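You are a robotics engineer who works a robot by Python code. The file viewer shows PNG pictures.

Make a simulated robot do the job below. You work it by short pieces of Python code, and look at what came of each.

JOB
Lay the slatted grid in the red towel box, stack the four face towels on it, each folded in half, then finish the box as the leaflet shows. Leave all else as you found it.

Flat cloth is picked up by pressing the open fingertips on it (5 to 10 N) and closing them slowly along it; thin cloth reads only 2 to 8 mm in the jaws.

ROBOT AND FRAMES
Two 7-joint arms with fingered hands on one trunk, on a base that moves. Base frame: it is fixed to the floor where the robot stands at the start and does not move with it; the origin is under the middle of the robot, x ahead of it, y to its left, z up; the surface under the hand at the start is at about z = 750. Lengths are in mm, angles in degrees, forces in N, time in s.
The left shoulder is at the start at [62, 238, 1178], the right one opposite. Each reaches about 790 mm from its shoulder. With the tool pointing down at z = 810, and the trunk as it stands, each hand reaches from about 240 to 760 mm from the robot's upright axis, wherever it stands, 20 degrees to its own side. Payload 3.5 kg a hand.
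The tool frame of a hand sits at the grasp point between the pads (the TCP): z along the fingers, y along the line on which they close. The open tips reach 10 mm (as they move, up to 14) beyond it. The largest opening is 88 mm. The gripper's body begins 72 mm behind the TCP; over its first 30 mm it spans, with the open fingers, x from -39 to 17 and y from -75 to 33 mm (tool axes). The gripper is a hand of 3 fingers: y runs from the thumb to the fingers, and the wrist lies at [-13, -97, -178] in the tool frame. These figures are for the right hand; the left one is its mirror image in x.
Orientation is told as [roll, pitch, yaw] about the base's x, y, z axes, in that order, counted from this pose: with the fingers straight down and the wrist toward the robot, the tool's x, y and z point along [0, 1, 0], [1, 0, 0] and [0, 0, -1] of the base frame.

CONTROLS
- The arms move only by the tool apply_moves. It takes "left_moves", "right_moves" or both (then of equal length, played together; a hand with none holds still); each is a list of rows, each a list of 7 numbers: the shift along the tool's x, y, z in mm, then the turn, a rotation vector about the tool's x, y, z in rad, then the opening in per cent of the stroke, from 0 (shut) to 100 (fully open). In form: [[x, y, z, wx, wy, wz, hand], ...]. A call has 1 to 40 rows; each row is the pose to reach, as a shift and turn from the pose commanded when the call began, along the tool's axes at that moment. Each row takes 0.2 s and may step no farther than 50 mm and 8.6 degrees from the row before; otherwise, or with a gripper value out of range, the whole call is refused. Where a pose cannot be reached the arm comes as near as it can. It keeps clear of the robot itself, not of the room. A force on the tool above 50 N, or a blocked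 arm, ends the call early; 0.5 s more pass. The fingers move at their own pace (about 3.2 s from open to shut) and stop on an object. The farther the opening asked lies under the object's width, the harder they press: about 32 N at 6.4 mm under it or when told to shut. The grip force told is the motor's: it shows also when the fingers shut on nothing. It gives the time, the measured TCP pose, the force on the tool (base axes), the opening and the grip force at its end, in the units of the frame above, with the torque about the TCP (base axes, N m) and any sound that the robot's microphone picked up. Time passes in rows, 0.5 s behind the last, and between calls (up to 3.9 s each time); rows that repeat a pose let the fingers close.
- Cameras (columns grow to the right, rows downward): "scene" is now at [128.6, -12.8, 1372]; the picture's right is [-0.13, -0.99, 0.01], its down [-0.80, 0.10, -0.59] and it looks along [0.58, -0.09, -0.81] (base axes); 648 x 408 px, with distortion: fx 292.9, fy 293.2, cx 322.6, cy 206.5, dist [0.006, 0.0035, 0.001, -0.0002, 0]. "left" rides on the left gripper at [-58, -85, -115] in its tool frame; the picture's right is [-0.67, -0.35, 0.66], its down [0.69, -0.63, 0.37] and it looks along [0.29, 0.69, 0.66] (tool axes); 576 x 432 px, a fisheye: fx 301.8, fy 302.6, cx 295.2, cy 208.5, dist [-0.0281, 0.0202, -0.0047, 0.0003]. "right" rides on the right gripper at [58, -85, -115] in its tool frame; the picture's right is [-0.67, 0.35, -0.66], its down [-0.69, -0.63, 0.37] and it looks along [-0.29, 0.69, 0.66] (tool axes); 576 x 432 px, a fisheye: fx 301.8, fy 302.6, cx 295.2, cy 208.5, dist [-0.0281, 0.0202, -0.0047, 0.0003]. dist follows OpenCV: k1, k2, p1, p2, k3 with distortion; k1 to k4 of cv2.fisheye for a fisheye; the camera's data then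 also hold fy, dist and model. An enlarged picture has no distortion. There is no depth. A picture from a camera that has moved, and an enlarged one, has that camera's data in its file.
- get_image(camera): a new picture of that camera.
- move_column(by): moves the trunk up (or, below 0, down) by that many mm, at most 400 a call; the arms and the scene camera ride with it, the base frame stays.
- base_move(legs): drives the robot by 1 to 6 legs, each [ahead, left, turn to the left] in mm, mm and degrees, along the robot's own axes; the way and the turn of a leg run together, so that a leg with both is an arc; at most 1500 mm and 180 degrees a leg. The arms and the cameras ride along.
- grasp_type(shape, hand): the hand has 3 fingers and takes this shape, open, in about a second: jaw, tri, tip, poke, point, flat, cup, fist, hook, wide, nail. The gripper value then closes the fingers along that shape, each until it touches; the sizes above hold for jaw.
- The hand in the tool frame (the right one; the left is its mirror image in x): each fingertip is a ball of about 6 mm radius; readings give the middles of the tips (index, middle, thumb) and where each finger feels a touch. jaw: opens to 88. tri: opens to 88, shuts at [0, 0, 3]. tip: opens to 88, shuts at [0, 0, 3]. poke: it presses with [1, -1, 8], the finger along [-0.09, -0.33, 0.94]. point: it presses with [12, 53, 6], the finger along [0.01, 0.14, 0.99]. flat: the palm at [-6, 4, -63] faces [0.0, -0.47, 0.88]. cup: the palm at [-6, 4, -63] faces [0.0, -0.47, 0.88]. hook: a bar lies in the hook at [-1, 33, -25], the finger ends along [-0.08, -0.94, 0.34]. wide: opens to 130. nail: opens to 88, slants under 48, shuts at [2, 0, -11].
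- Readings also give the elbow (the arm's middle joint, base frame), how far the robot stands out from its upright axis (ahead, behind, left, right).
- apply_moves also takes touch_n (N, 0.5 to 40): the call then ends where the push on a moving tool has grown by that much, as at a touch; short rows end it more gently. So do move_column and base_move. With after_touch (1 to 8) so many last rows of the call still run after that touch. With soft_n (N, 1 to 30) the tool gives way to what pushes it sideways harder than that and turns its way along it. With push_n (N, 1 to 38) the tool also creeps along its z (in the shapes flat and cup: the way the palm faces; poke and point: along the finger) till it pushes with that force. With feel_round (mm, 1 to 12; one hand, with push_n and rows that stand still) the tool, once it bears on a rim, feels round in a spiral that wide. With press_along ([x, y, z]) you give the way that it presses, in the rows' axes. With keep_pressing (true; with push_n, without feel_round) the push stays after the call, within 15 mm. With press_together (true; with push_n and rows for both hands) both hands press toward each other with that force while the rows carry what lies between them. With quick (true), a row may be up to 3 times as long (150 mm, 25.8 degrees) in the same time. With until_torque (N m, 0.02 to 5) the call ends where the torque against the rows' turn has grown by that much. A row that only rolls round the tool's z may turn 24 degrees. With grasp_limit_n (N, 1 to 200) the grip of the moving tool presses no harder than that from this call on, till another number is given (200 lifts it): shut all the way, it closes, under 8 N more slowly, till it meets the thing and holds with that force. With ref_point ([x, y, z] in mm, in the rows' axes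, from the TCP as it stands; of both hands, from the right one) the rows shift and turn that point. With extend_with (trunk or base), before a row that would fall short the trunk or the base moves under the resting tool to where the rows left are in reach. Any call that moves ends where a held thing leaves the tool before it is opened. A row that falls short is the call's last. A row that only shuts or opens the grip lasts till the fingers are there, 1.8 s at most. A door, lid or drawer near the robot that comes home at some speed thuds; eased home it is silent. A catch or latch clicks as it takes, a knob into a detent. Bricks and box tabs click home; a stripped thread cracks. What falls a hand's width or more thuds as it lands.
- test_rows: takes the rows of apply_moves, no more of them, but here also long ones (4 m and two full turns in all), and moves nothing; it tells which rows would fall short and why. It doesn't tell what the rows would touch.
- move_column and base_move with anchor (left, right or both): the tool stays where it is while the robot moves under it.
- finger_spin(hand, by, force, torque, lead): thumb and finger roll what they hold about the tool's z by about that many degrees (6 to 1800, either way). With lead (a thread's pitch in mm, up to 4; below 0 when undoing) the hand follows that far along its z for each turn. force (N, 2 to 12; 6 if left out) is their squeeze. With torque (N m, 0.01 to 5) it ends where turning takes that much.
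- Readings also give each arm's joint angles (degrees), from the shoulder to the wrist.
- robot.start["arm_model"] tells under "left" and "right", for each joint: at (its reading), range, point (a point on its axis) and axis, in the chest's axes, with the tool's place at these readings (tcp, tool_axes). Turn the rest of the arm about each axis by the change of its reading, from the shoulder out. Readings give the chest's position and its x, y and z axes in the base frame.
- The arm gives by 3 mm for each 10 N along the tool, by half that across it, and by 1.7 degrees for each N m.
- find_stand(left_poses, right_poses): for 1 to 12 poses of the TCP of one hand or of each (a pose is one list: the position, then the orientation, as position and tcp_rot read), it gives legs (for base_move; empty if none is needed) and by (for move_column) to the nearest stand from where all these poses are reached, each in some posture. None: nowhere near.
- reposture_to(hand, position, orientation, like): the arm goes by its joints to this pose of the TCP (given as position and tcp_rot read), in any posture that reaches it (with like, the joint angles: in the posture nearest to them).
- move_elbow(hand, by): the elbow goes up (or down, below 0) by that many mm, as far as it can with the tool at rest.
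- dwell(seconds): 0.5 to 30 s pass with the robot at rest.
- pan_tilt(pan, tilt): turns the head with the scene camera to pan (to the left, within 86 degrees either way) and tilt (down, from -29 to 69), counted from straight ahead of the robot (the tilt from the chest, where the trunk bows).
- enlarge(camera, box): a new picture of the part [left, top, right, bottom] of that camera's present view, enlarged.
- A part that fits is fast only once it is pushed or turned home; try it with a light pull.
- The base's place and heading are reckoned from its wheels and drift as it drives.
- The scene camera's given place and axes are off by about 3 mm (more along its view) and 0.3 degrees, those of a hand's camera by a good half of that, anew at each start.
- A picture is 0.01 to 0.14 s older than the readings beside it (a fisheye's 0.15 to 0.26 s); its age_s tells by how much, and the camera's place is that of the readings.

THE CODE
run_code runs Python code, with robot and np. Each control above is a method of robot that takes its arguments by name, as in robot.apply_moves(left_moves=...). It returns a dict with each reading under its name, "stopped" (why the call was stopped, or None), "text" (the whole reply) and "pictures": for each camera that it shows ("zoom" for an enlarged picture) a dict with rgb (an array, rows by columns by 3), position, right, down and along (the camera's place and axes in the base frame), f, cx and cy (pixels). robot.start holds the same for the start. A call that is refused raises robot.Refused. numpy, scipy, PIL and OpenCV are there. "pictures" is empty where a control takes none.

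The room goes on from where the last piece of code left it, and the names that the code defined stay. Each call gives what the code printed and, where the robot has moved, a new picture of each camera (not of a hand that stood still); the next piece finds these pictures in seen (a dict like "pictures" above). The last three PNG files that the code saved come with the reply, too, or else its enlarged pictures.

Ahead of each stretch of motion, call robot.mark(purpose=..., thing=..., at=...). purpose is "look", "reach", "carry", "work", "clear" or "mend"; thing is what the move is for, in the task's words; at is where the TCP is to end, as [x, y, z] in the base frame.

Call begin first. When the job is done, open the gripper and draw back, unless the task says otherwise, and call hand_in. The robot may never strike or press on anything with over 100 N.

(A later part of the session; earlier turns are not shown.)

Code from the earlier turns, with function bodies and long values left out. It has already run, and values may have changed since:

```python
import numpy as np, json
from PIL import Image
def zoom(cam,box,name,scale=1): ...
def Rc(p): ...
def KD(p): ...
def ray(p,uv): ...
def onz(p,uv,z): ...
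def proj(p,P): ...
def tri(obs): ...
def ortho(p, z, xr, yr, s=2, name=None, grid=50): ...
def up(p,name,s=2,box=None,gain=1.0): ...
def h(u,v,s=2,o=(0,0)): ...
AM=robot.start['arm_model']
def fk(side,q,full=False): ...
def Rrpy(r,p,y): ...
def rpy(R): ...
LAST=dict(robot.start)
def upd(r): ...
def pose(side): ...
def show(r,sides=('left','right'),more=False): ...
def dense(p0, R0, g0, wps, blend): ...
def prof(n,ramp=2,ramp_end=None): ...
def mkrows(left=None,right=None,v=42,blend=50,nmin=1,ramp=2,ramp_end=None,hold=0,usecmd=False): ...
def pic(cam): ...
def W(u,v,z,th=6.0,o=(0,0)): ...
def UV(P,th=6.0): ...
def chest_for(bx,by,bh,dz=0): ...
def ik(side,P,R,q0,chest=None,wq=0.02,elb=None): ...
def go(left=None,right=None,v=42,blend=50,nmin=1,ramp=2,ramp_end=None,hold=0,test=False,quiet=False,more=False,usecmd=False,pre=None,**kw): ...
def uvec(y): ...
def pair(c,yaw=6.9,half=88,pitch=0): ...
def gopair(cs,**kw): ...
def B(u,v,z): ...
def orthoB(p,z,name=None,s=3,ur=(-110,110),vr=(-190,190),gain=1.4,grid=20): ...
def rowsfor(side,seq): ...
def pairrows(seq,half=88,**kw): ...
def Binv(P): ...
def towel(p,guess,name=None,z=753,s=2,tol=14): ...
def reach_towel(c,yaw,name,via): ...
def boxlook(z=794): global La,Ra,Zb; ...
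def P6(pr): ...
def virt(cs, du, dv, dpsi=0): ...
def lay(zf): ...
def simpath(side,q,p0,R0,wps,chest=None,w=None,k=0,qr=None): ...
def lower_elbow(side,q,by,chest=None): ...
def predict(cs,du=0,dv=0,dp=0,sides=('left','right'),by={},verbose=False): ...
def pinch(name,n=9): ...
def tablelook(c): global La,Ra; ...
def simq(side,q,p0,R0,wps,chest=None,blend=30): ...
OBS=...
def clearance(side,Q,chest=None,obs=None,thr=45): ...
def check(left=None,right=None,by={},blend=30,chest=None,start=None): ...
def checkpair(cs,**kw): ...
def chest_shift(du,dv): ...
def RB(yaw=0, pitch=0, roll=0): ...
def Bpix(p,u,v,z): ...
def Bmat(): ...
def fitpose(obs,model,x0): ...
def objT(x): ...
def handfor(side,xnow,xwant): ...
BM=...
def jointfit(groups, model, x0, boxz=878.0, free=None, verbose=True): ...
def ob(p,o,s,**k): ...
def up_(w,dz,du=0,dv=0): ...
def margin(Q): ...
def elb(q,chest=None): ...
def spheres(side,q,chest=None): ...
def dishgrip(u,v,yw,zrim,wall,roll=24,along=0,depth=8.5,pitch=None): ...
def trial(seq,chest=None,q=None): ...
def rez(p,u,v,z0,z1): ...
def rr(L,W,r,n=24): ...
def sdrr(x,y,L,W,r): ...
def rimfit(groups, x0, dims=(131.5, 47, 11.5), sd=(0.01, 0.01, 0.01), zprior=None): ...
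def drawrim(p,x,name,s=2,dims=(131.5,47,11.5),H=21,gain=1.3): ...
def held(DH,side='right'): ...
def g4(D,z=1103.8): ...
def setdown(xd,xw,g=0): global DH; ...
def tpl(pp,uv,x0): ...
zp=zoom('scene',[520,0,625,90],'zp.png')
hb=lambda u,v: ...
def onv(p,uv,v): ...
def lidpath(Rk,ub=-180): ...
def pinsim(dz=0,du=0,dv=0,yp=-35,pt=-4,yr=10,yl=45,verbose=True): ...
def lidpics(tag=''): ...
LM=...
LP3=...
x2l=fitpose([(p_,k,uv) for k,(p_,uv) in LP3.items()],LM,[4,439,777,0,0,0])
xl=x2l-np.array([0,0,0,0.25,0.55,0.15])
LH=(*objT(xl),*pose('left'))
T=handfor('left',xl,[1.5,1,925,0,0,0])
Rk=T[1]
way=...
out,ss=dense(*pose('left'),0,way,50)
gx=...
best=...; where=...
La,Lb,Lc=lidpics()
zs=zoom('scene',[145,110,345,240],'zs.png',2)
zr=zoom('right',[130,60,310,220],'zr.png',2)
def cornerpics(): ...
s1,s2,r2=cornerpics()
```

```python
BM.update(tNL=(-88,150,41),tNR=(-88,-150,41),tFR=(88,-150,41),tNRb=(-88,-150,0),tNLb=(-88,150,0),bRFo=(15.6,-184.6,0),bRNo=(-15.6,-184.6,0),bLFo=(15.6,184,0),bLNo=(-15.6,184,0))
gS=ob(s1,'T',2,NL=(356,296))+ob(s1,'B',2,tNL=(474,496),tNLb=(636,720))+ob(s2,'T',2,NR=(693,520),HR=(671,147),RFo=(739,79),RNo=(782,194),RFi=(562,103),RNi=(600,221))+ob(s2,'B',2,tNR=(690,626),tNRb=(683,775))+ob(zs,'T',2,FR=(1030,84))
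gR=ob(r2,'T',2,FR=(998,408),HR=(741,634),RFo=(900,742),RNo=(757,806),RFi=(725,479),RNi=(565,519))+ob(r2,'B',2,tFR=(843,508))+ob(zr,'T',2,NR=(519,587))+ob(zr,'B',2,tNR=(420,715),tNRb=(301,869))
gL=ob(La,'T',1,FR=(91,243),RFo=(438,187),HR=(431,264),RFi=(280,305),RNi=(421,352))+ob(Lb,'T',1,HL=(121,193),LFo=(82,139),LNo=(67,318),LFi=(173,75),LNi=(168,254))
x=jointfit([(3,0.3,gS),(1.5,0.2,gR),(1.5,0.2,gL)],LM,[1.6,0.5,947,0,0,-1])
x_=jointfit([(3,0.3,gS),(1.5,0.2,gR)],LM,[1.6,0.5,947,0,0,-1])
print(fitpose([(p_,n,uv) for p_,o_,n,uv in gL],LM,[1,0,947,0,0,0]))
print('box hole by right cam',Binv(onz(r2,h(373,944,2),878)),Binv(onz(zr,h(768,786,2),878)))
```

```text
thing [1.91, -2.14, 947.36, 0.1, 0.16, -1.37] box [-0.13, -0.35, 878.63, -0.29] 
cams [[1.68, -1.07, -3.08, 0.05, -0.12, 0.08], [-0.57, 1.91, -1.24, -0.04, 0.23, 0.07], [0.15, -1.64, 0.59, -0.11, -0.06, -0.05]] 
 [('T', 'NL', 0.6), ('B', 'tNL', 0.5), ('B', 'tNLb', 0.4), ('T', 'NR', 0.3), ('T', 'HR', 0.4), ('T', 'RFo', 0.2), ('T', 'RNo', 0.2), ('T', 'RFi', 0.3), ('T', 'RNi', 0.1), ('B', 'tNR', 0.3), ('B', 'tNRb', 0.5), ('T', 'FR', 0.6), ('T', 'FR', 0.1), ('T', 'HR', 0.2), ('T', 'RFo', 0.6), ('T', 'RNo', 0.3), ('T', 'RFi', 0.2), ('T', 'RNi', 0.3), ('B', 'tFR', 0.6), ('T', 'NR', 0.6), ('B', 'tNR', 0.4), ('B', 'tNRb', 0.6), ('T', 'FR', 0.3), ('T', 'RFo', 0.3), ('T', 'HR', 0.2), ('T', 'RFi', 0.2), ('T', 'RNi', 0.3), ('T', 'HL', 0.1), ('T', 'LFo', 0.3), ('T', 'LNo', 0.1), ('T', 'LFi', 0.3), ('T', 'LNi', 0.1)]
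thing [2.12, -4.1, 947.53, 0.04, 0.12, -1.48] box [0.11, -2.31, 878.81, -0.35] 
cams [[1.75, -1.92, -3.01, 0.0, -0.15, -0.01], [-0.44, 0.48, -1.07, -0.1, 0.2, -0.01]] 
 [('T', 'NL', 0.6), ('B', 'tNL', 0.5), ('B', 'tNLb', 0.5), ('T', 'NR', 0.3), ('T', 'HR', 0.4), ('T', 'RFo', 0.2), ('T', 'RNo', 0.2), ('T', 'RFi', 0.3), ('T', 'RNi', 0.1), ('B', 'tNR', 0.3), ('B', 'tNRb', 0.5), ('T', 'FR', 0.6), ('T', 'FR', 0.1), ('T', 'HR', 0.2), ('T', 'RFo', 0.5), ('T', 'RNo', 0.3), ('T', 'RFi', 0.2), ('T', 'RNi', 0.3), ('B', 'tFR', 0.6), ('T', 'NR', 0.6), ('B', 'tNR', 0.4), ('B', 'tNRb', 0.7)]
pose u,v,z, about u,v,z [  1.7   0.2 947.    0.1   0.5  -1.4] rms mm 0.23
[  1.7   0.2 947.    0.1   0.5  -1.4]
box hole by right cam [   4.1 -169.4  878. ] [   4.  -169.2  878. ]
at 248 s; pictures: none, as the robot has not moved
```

```python
xn=x[:6].copy();xw=np.array([x[6],x[7],x[8]+49,0,0,x[9]])
T=handfor('left',xn,xw);print(Binv(T[0]),rpy(T[1]))
r=go(left=[(*up_(T,14),0),(*up_(T,8),0)],v=4,blend=3,more=True)
La,Lb,Lc=lidpics()
s1,s2,r2=cornerpics()
zr=zoom('right',[130,90,250,220],'zr.png');up(zr,'zr.png',2,gain=1.6)
for n_ in('s1.png','s2.png'): Image.open(n_).save(n_)
```

```text
[ -1.3   1.8 951.7] [-0.4 -3.6 13.2]
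t 249.4 stopped: None
  left [613.0, 152.8, 959.5] [-0.2, -3.5, 13.3] F [0.0, 0.3, -4.3] M [0.05, -0.25, 0.13] open 16.8 gf 31.9 elb [351.0, 382.0, 1084.0]
    q [73.0, 24.9, -55.0, 87.8, 65.3, -110.2, 108.1] tips [[-6.2, 16.1, 2.7], [9.7, 12.4, 3.5], [-0.2, -15.8, 1.4]]
  > left_touch: [[-4.9, 13.0, 2.7], [7.6, 11.1, 3.6], [-0.3, -12.8, 2.2]]
  > left joints allow a turn about the tool's z of: [130.0, -70.0]
at 249 s; pictures: scene, left, zr.png, s1.png, s2.png
```

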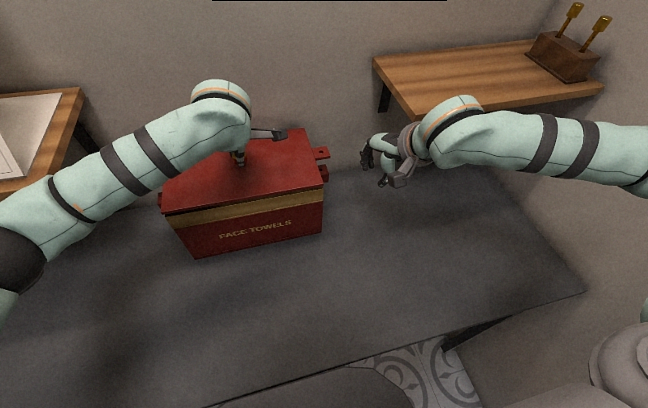

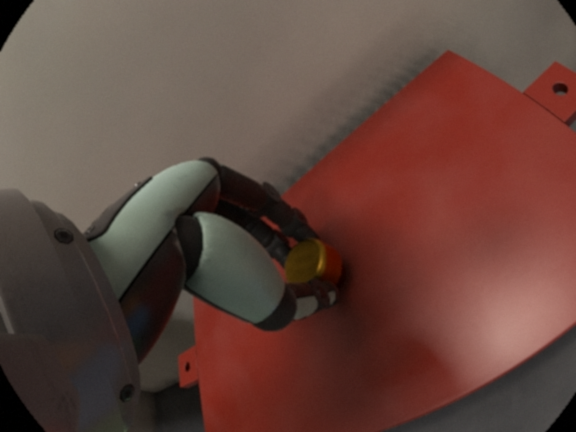

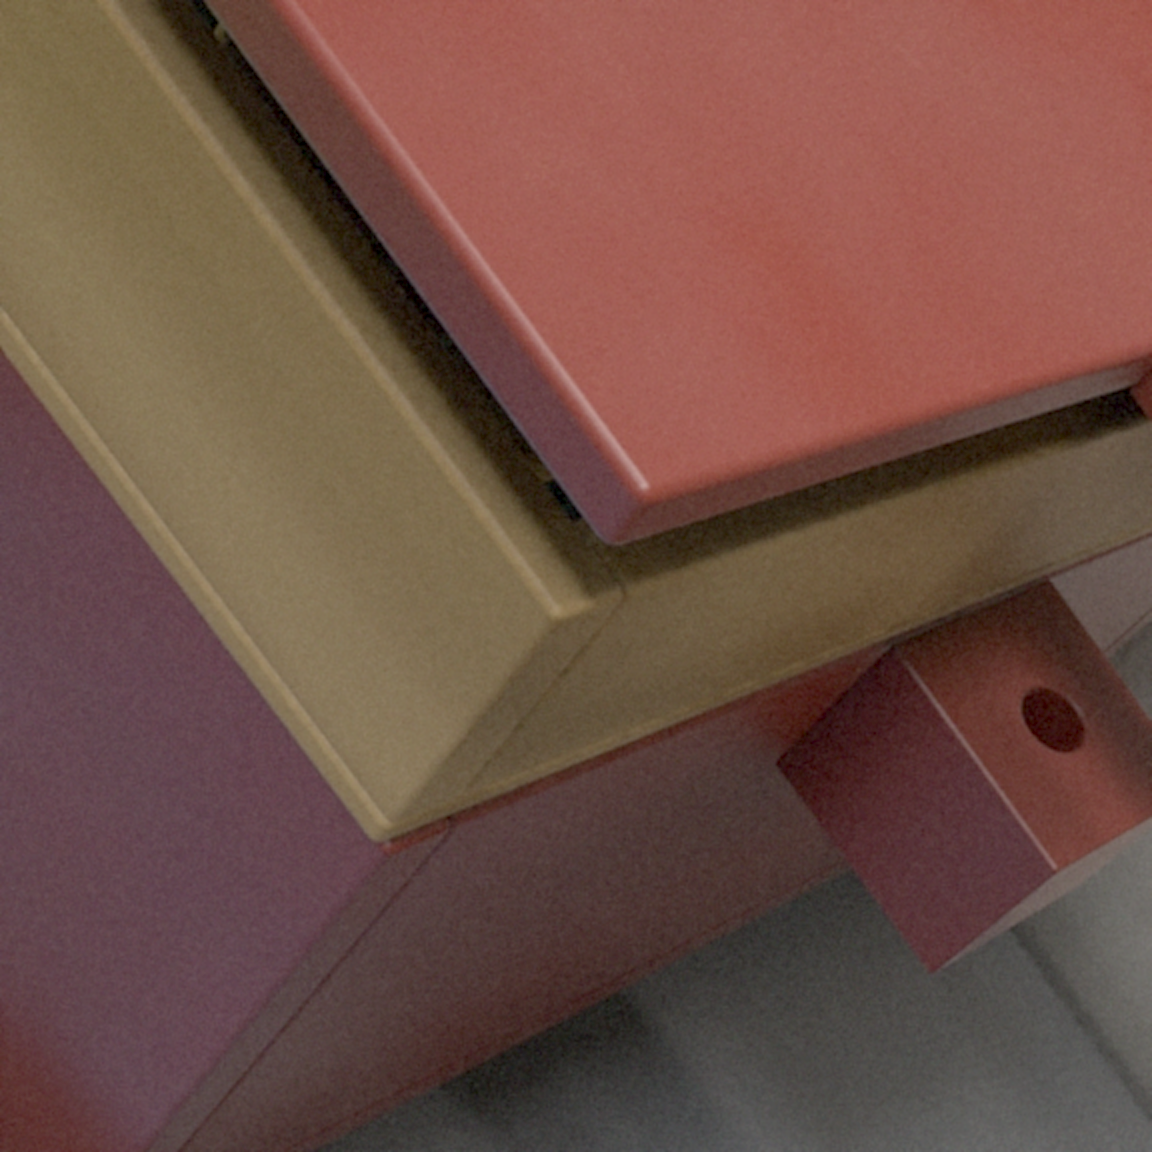

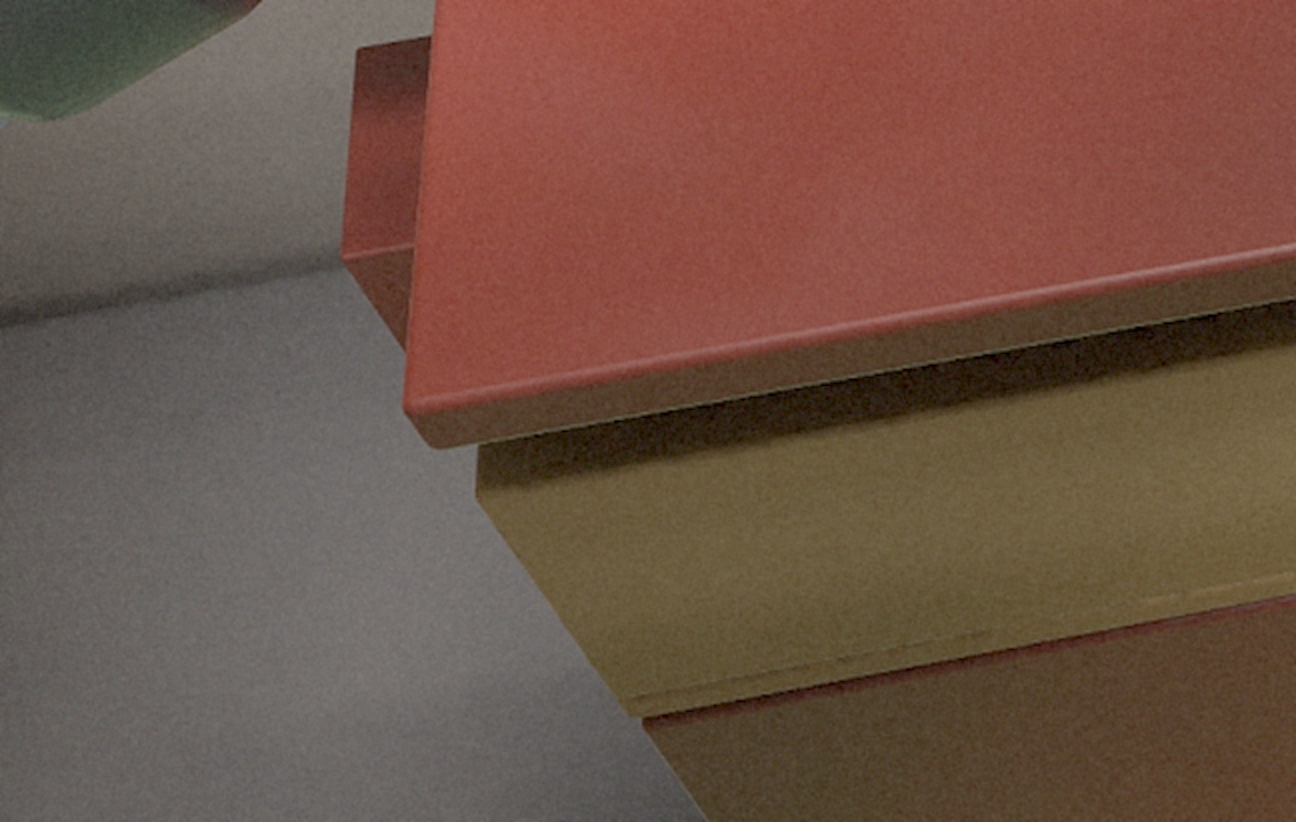

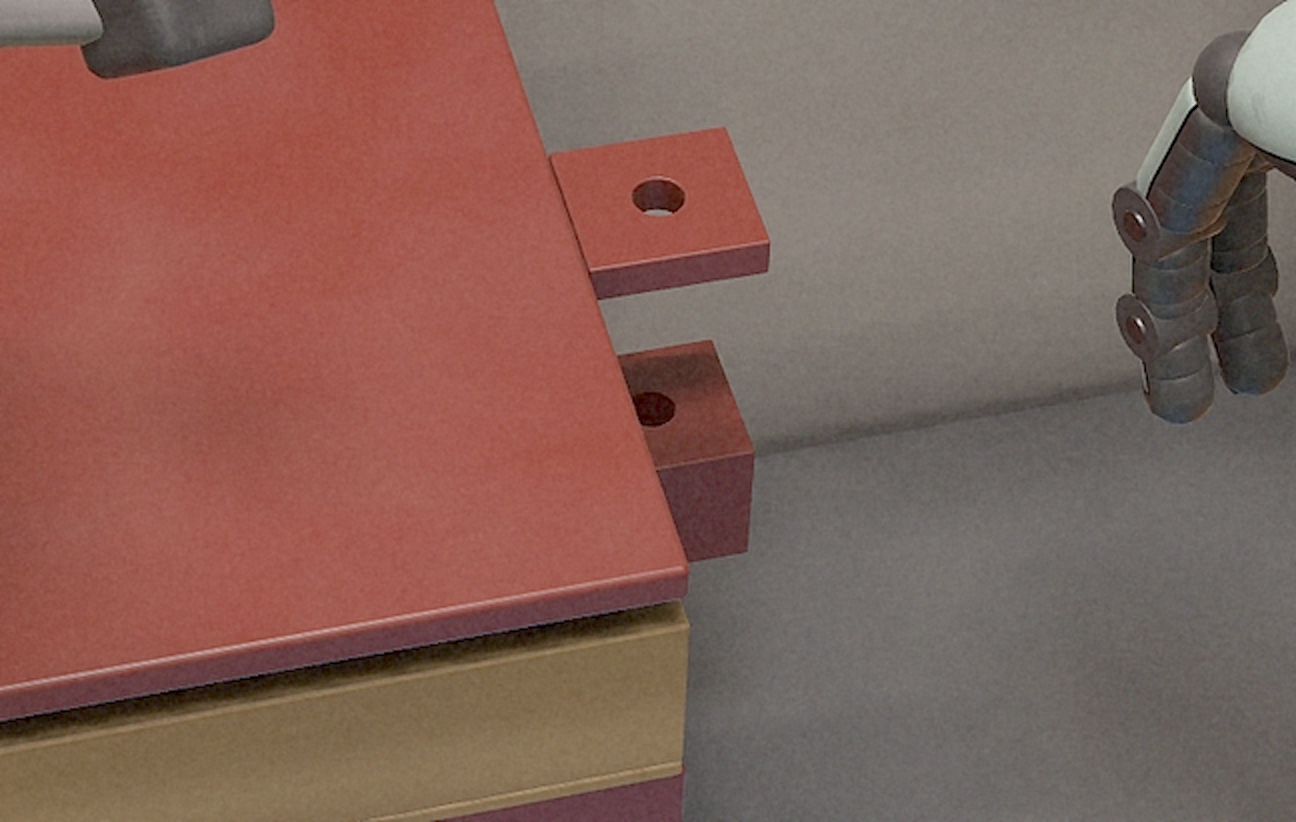

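```python
gS=ob(s1,'T',2,NL=(402,409))+ob(s1,'B',2,tNL=(474,496),tNLb=(636,720))+ob(s2,'T',2,NR=(688,567),HR=(659,196),RFo=(725,127),RNo=(770,241),RFi=(552,154),RNi=(591,272))+ob(s2,'B',2,tNR=(690,626),tNRb=(683,775))
gR=ob(zr,'T',2,NR=(648,494))+ob(zr,'B',2,tNR=(556,620),tNRb=(383,843))
gL=ob(La,'T',1,FR=(91,243),RFo=(438,187),HR=(431,264),RFi=(280,305),RNi=(421,352))+ob(Lb,'T',1,HL=(121,193),LFo=(82,139),LNo=(67,318),LFi=(173,75),LNi=(168,254))
x=jointfit([(3,0.3,gS),(1.5,0.2,gR),(1.5,0.2,gL)],LM,[0,0,935,0,0,0])
d=x[:2]-x[6:8];print('offset',d,'yaw',x[5]-x[9],'height over seat',x[2]-x[8]-49)
assert np.abs(d).max()<1.8 and abs(x[5]-x[9])<0.5
xn=x[:6].copy();xw=np.array([x[6],x[7],x[8]+49,0,0,x[9]]);xw[1]=xn[1]-np.clip(0.5*(d[1]+0.7),-1,1)
T=handfor('left',xn,xw);print(Binv(T[0]),rpy(T[1]))
rows=rowsfor('left',[(T[0]+[0,0,dz],T[1],0) for dz in(7,5.5,4,2.5,1,-0.5,-2,-3)])
r=upd(robot.apply_moves(left_moves=rows,touch_n=9));show(r,['left'],True)
s1,s2,r2=cornerpics()
zr=zoom('right',[130,90,250,220],'zr.png');up(zr,'zr.png',2,gain=1.6)
for n_ in('s1.png','s2.png'): Image.open(n_).save(n_)
```

```text
thing [-0.09, 0.41, 935.75, -0.07, 0.53, -0.31] box [0.66, -0.33, 878.41, -0.33] 
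cams [[3.09, -0.42, -2.49, -0.03, -0.05, 0.14], [-1.44, 1.45, -0.87, 0.07, 0.09, 0.09], [0.67, -1.34, 0.58, -0.15, -0.05, -0.05]] 
 [('T', 'NL', 0.1), ('B', 'tNL', 0.5), ('B', 'tNLb', 0.3), ('T', 'NR', 0.5), ('T', 'HR', 0.3), ('T', 'RFo', 0.1), ('T', 'RNo', 0.1), ('T', 'RFi', 0.5), ('T', 'RNi', 0.4), ('B', 'tNR', 0.4), ('B', 'tNRb', 0.1), ('T', 'NR', 0.6), ('B', 'tNR', 0.5), ('B', 'tNRb', 0.2), ('T', 'FR', 0.2), ('T', 'RFo', 0.2), ('T', 'HR', 0.2), ('T', 'RFi', 0.2), ('T', 'RNi', 0.2), ('T', 'HL', 0.1), ('T', 'LFo', 0.4), ('T', 'LNo', 0.2), ('T', 'LFi', 0.2), ('T', 'LNi', 0.3)]
offset [-0.8  0.7] yaw 0.022381395018628736 height over seat 8.34148310620435
[ -1.    1.  951.1] [-0.2 -4.  13.3]
t 251.2 stopped: None
  left [613.7, 152.0, 950.8] [-0.3, -4.0, 13.2] F [1.3, -0.1, 2.6] M [0.17, 0.06, 0.06] open 16.8 gf 31.9 elb [350.0, 381.0, 1080.0]
    q [72.3, 24.5, -55.7, 87.2, 63.3, -108.4, 107.6] tips [[-6.2, 16.1, 2.7], [9.7, 12.4, 3.5], [-0.2, -15.8, 1.4]]
  > left_touch: [[-4.8, 13.6, 2.6], [7.8, 11.1, 2.9], [-0.4, -13.2, 1.2]]
  > left joints allow a turn about the tool's z of: [130.0, -70.0]
at 251 s; pictures: scene, left, zr.png, s1.png, s2.png
```

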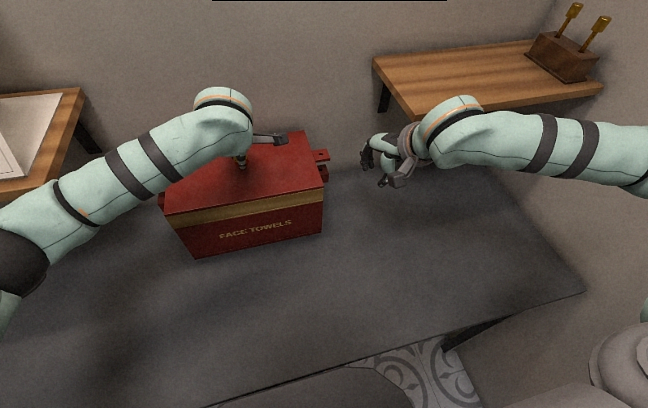

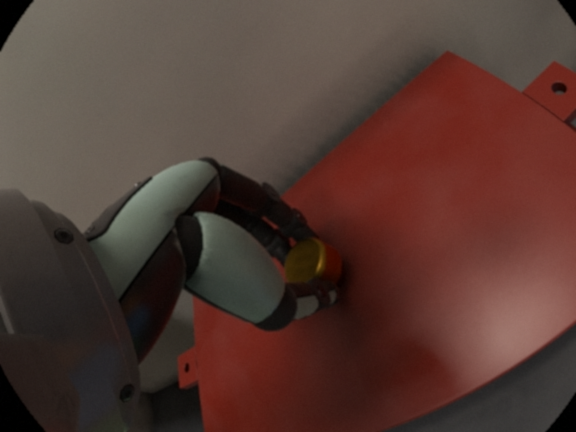

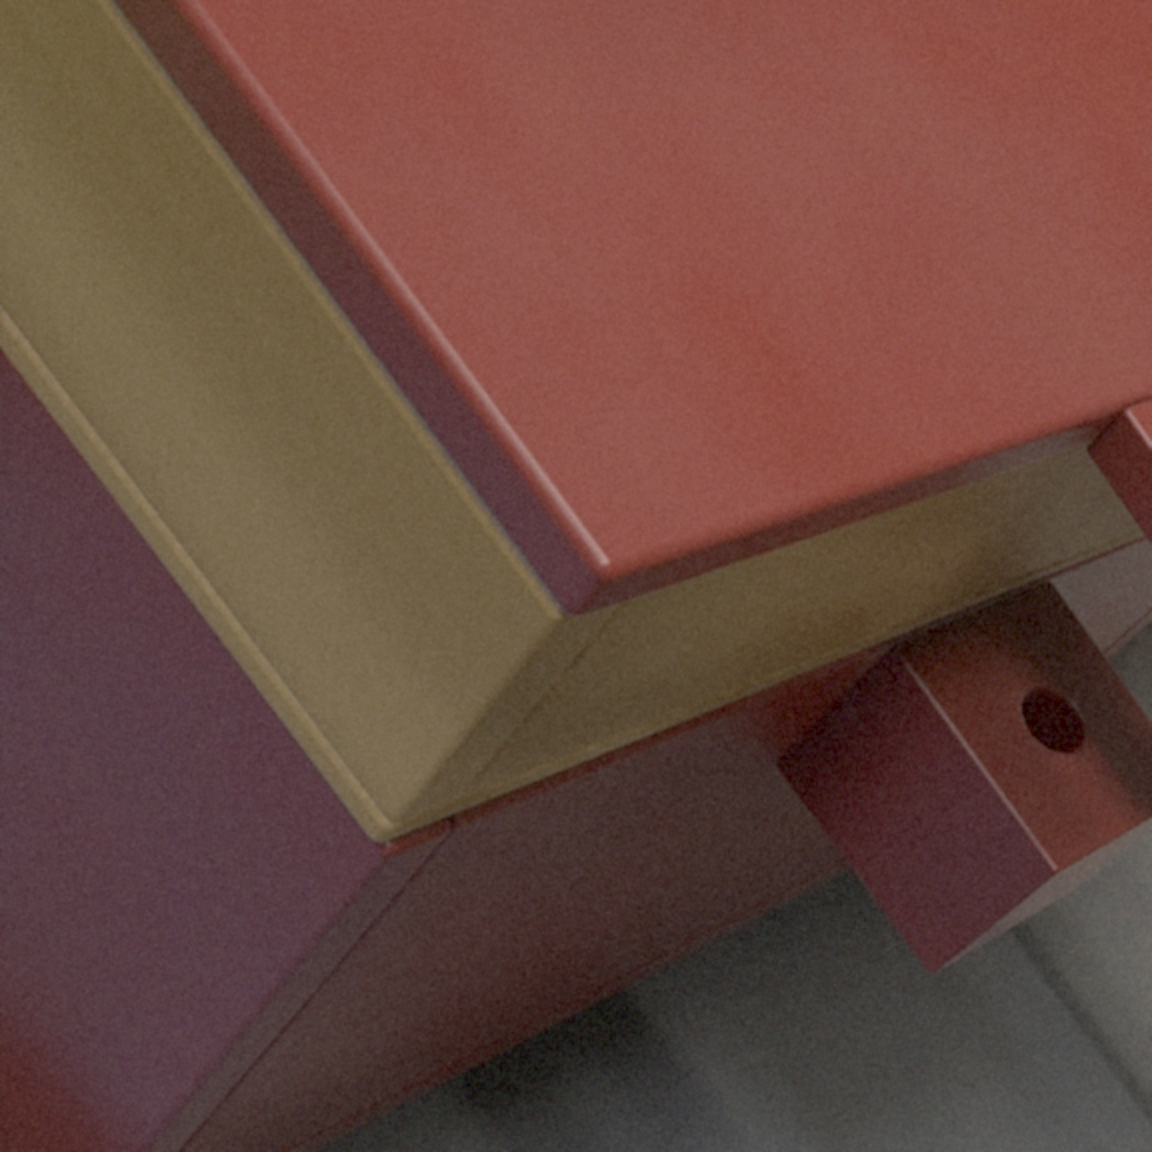

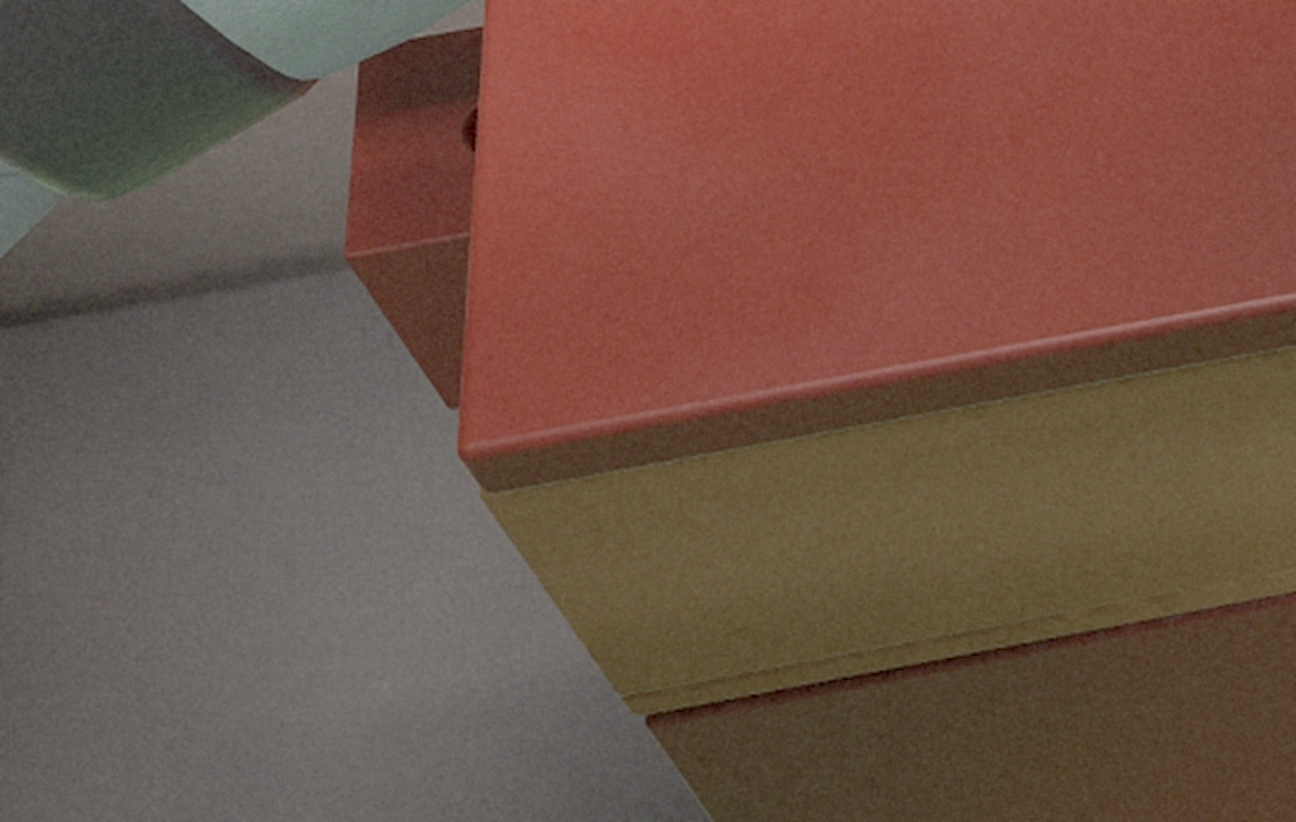

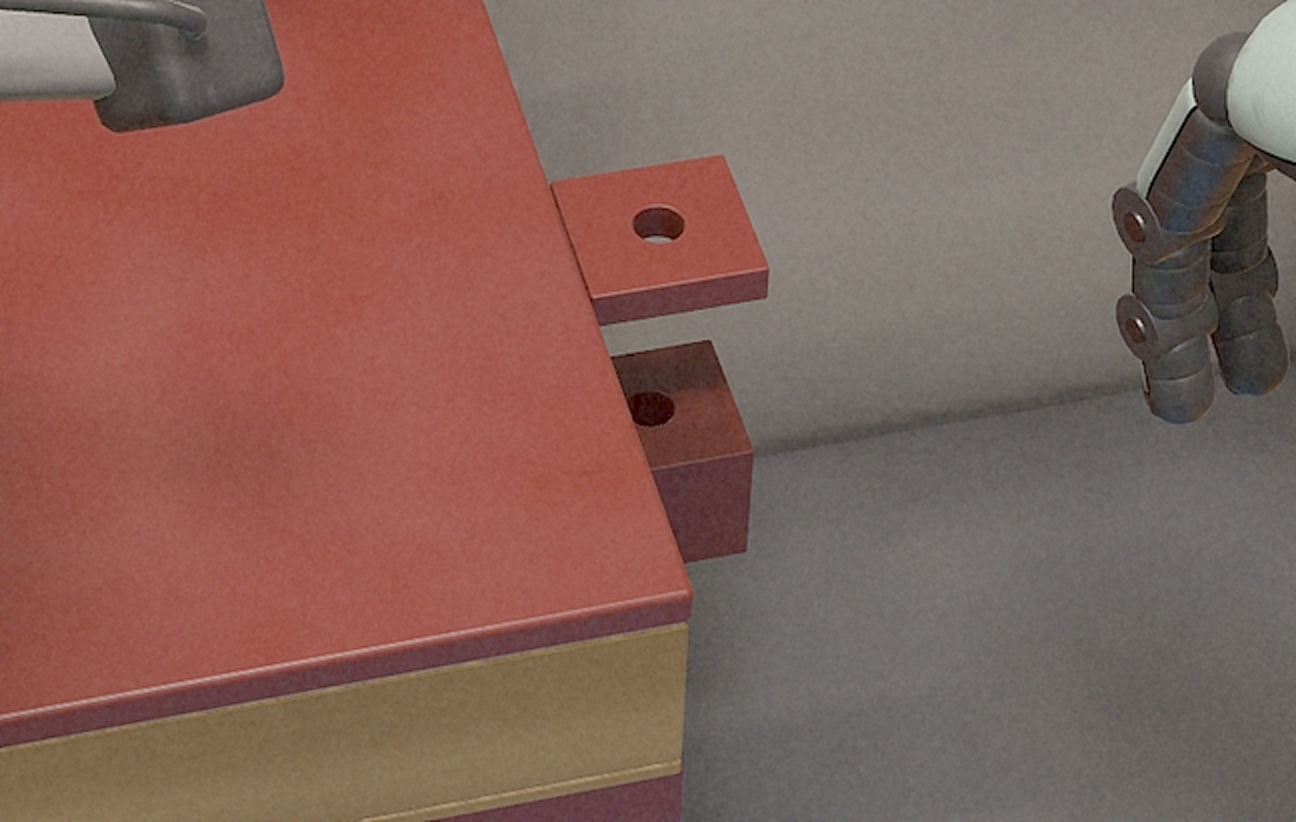

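```python
up(r2,'r2.png',2,gain=1.6)
pL,RL=pose('left')
for PK,yw in(((-150,310,830),-45),((-165,300,835),-40),((-175,290,840),-35)):
    w=[(pL+[0,0,36],RL),(B(-110,70,992),RB(0,-4)),(B(-180,170,950),RB(yw/2,-4)),(B(PK[0]-20,PK[1]-30,PK[2]+15),RB(yw,-4)),(B(*PK),RB(yw,-4))]
    OB2=dict(OBS,box=((-88,-184,750),(88,184,928)));Q=simq('left',np.array(LAST['left_joint angles']),pL,RL,w);rg=np.array(AM['left']['range']);mg=np.minimum(Q-rg[:,0],rg[:,1]-Q).min(0)
    print(PK,Q[-1],mg.min(),mg.argmin()+1,clearance('left',Q,None,OBS),Binv(spheres('left',Q[-1])[0][0]))
```

```text
(-150, 310, 830) [ 20.   77.7 -36.1 107.2  97.6 -38.2 -14.7] 5.278475679679758 4 {'Lshelf': (18, 'fore', 3), 'leaflet': (35, 'fore', 5)} [-462.3  512.3 1097.8]
(-165, 300, 835) [ 19.3  81.3 -38.7 114.   83.3 -33.4   2.7] 4.67921223996359 4 {'Lshelf': (18, 'fore', 3), 'leaflet': (36, 'fore', 5)} [-468.4  517.3 1113.6]
(-175, 290, 840) [ 17.6  82.2 -38.2 119.3  68.9 -34.5  21.4] 4.0663072399904365 4 {'Lshelf': (18, 'fore', 3), 'leaflet': (36, 'fore', 5)} [-473.6  519.  1117. ]
at 251 s; pictures: r2.png
```

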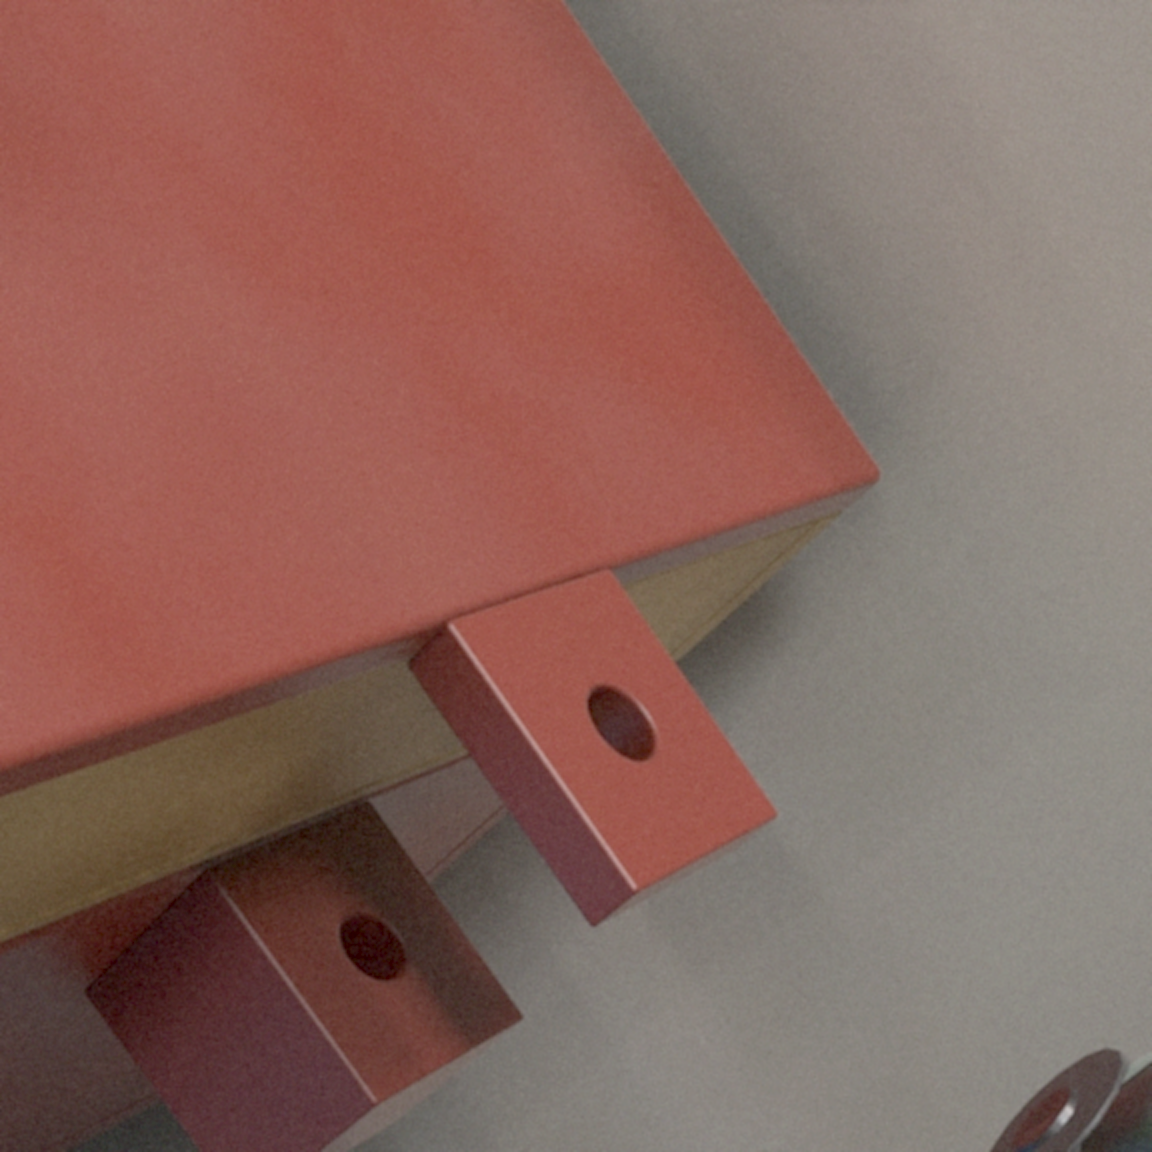

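```python
for nm,(a_,b_) in dict(up=((621,722),(659,224)),lo=((373,946),(653,409))).items():
    print(nm,Binv(onz(r2,h(*a_,2),927 if nm=='up' else 878)),Binv(onz(s2,h(*b_,2),927 if nm=='up' else 878)))
HOLE_R=(r2,s2)
Rp=RB(-40,-4);N=(B(-43.8,-644.5,1174),Rp)
wr=[(B(-116,-243,1135),RB(0,-4),38),(B(-95,-450,1205),Rp,38),(*up_(N,40,-12,45),38),(*up_(N,28),38)]
wl=[(B(-110,70,992),RB(0,-4),50),(B(-180,170,950),RB(-22,-4),45),(B(-175,275,850),RB(-43,-4),40),(B(-155,305,832),RB(-43,-4),40)]
robot.mark(purpose='clear',thing='red lid',at=(pL+[0,0,36]).round().tolist())
r=go(left=[(pL+[0,0,36],RL,52)],pre={'left':[52,52,52,52]},v=18,ramp_end=1)
check(left=[w[:2] for w in wl],right=[w[:2] for w in wr]);go(left=wl,right=wr,test=True)
zs=zoom('scene',[145,110,345,240],'zs.png',2)
```

```text
up [   4.4 -169.2  927. ] [  -0.3 -168.8  927. ]
lo [   3.7 -169.5  878. ] [  -0.7 -168.7  878. ]
t 255.1 stopped: None
  left [613.9, 151.8, 984.0] [-0.3, -3.9, 13.3] F [0.7, 0.5, -1.4] M [0.07, 0.16, -0.17] open 45.2 gf 0.0 elb [355.0, 380.0, 1095.0]
  > left joints allow a turn about the tool's z of: [130.0, -50.0]
left n 45 q end [ 18.9  78.5 -35.7 110.   91.9 -37.1  -7.8] limit margin 5.0 j 4 {'Lshelf': (17, 'fore', 1), 'leaflet': (35, 'fore', 0)}
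right n 61 q end [ 81.6  87.4 -47.1  57.2  95.9 -94.4  56. ] limit margin 14.0 j 4 {'Rshelf': (32, 'palm', 0), 'Rwall': (17, 'knuckle', 60)}
16 rows: every row is in reach
left fingertips at the last pose, as now bent (base frame): [[447.0, 415.0, 831.0], [456.0, 427.0, 830.0], [403.0, 454.0, 827.0]]
right fingertips at the last pose, as now bent (base frame): [[664.0, -501.0, 1200.0], [656.0, -514.0, 1201.0], [624.0, -481.0, 1199.0]]
at 255 s; pictures: scene, left, zs.png
```

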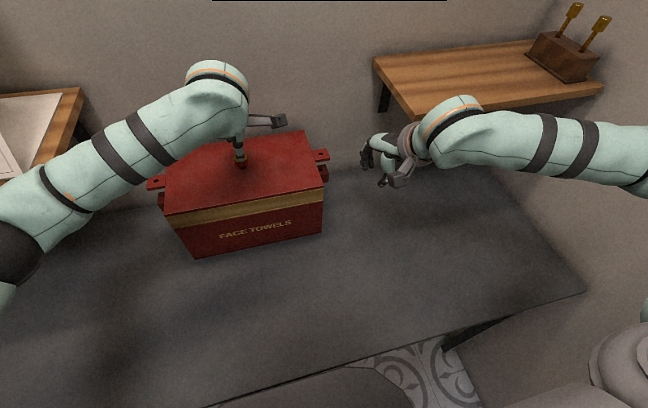

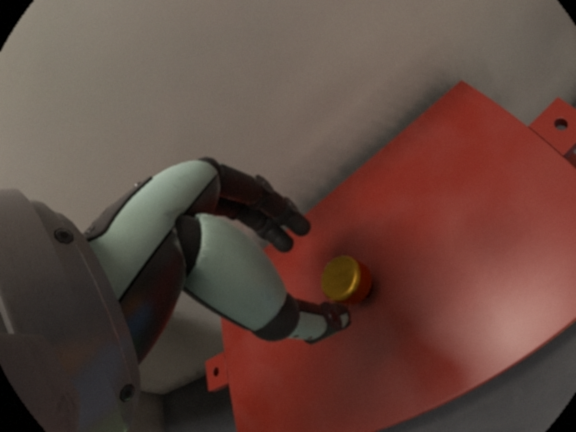

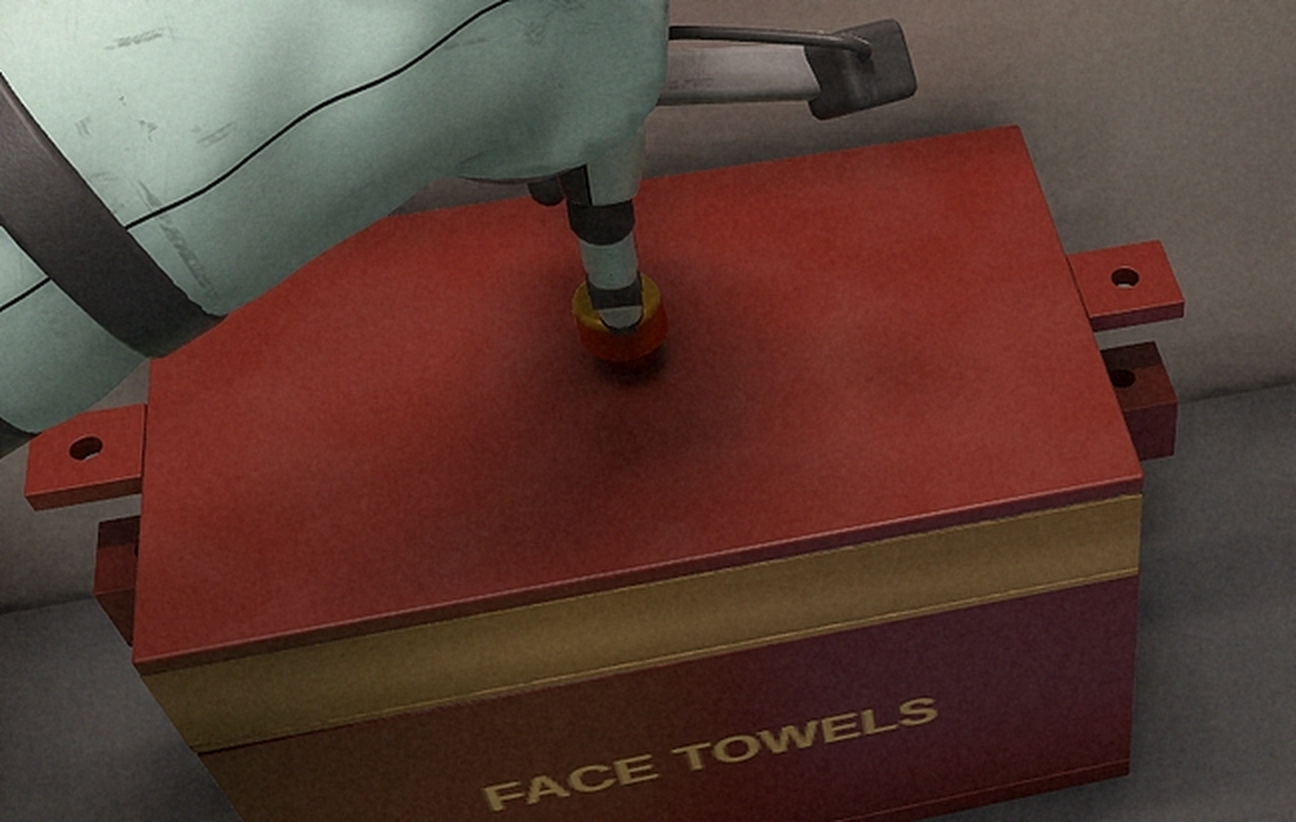

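```python
print('wall',Binv(onz(zp,h(302,370,2),1076)),Binv(onz(zp,h(930,800,2),1076)))
Rp=RB(-32,-4);N=(B(-43.8,-644.5,1174),Rp)
wr=[(B(-116,-243,1135),RB(0,-4),38),(B(-95,-450,1205),Rp,38),(*up_(N,40,-12,45),38),(*up_(N,28),38)]
check(right=[w[:2] for w in wr]+[N])
robot.mark(purpose='reach',thing='first brass pin',at=N[0].round().tolist())
r=go(left=wl,right=wr,v=38,ramp_end=4,more=True)
zr=zoom('right',[170,190,330,350],'zr.png');up(zr,'zr.png',2,gain=1.5)
zp2=zoom('scene',[520,0,625,90],'zp.png');up(zp2,'zp.png',2,gain=1.5)
```

```text
wall [  98.1 -693.3 1076. ] [ -99.1 -692.4 1076. ]
right n 62 q end [ 74.5  89.7 -45.1  59.7  99.9 -86.3  46.1] limit margin 14.0 j 4 {'Rshelf': (32, 'palm', 0), 'Rwall': (18, 'knuckle', 61), 'pins': (29, 'thumb', 61)}
t 259.9 stopped: None
  left [426.7, 437.3, 831.5] [0.0, -4.0, -36.6] F [-0.1, -0.3, -0.3] M [0.19, -0.15, 0.15] open 36.2 gf 0.0 elb [94.0, 609.0, 1106.0]
    q [19.7, 79.5, -37.2, 110.0, 92.9, -35.8, -8.9] tips [[-5.8, 24.3, 3.2], [9.1, 24.4, 3.2], [-0.3, -25.5, 1.9]]
  right [643.3, -493.3, 1202.2] [0.0, -4.1, -25.4] F [-0.6, 1.3, -4.2] M [-0.29, -0.42, 0.07] open 32.0 gf 0.1 elb [282.0, -407.0, 1250.0]
    q [79.0, 88.4, -43.1, 57.1, 99.6, -92.4, 46.2] tips [[5.3, 22.5, 3.9], [-10.2, 21.8, 3.4], [-0.3, -22.8, 2.5]]
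  > left joints allow a turn about the tool's z of: [230.0, 0.0]
  > right joints allow a turn about the tool's z of: [70.0, -40.0]
at 260 s; pictures: scene, right, left, zr.png, zp.png
```

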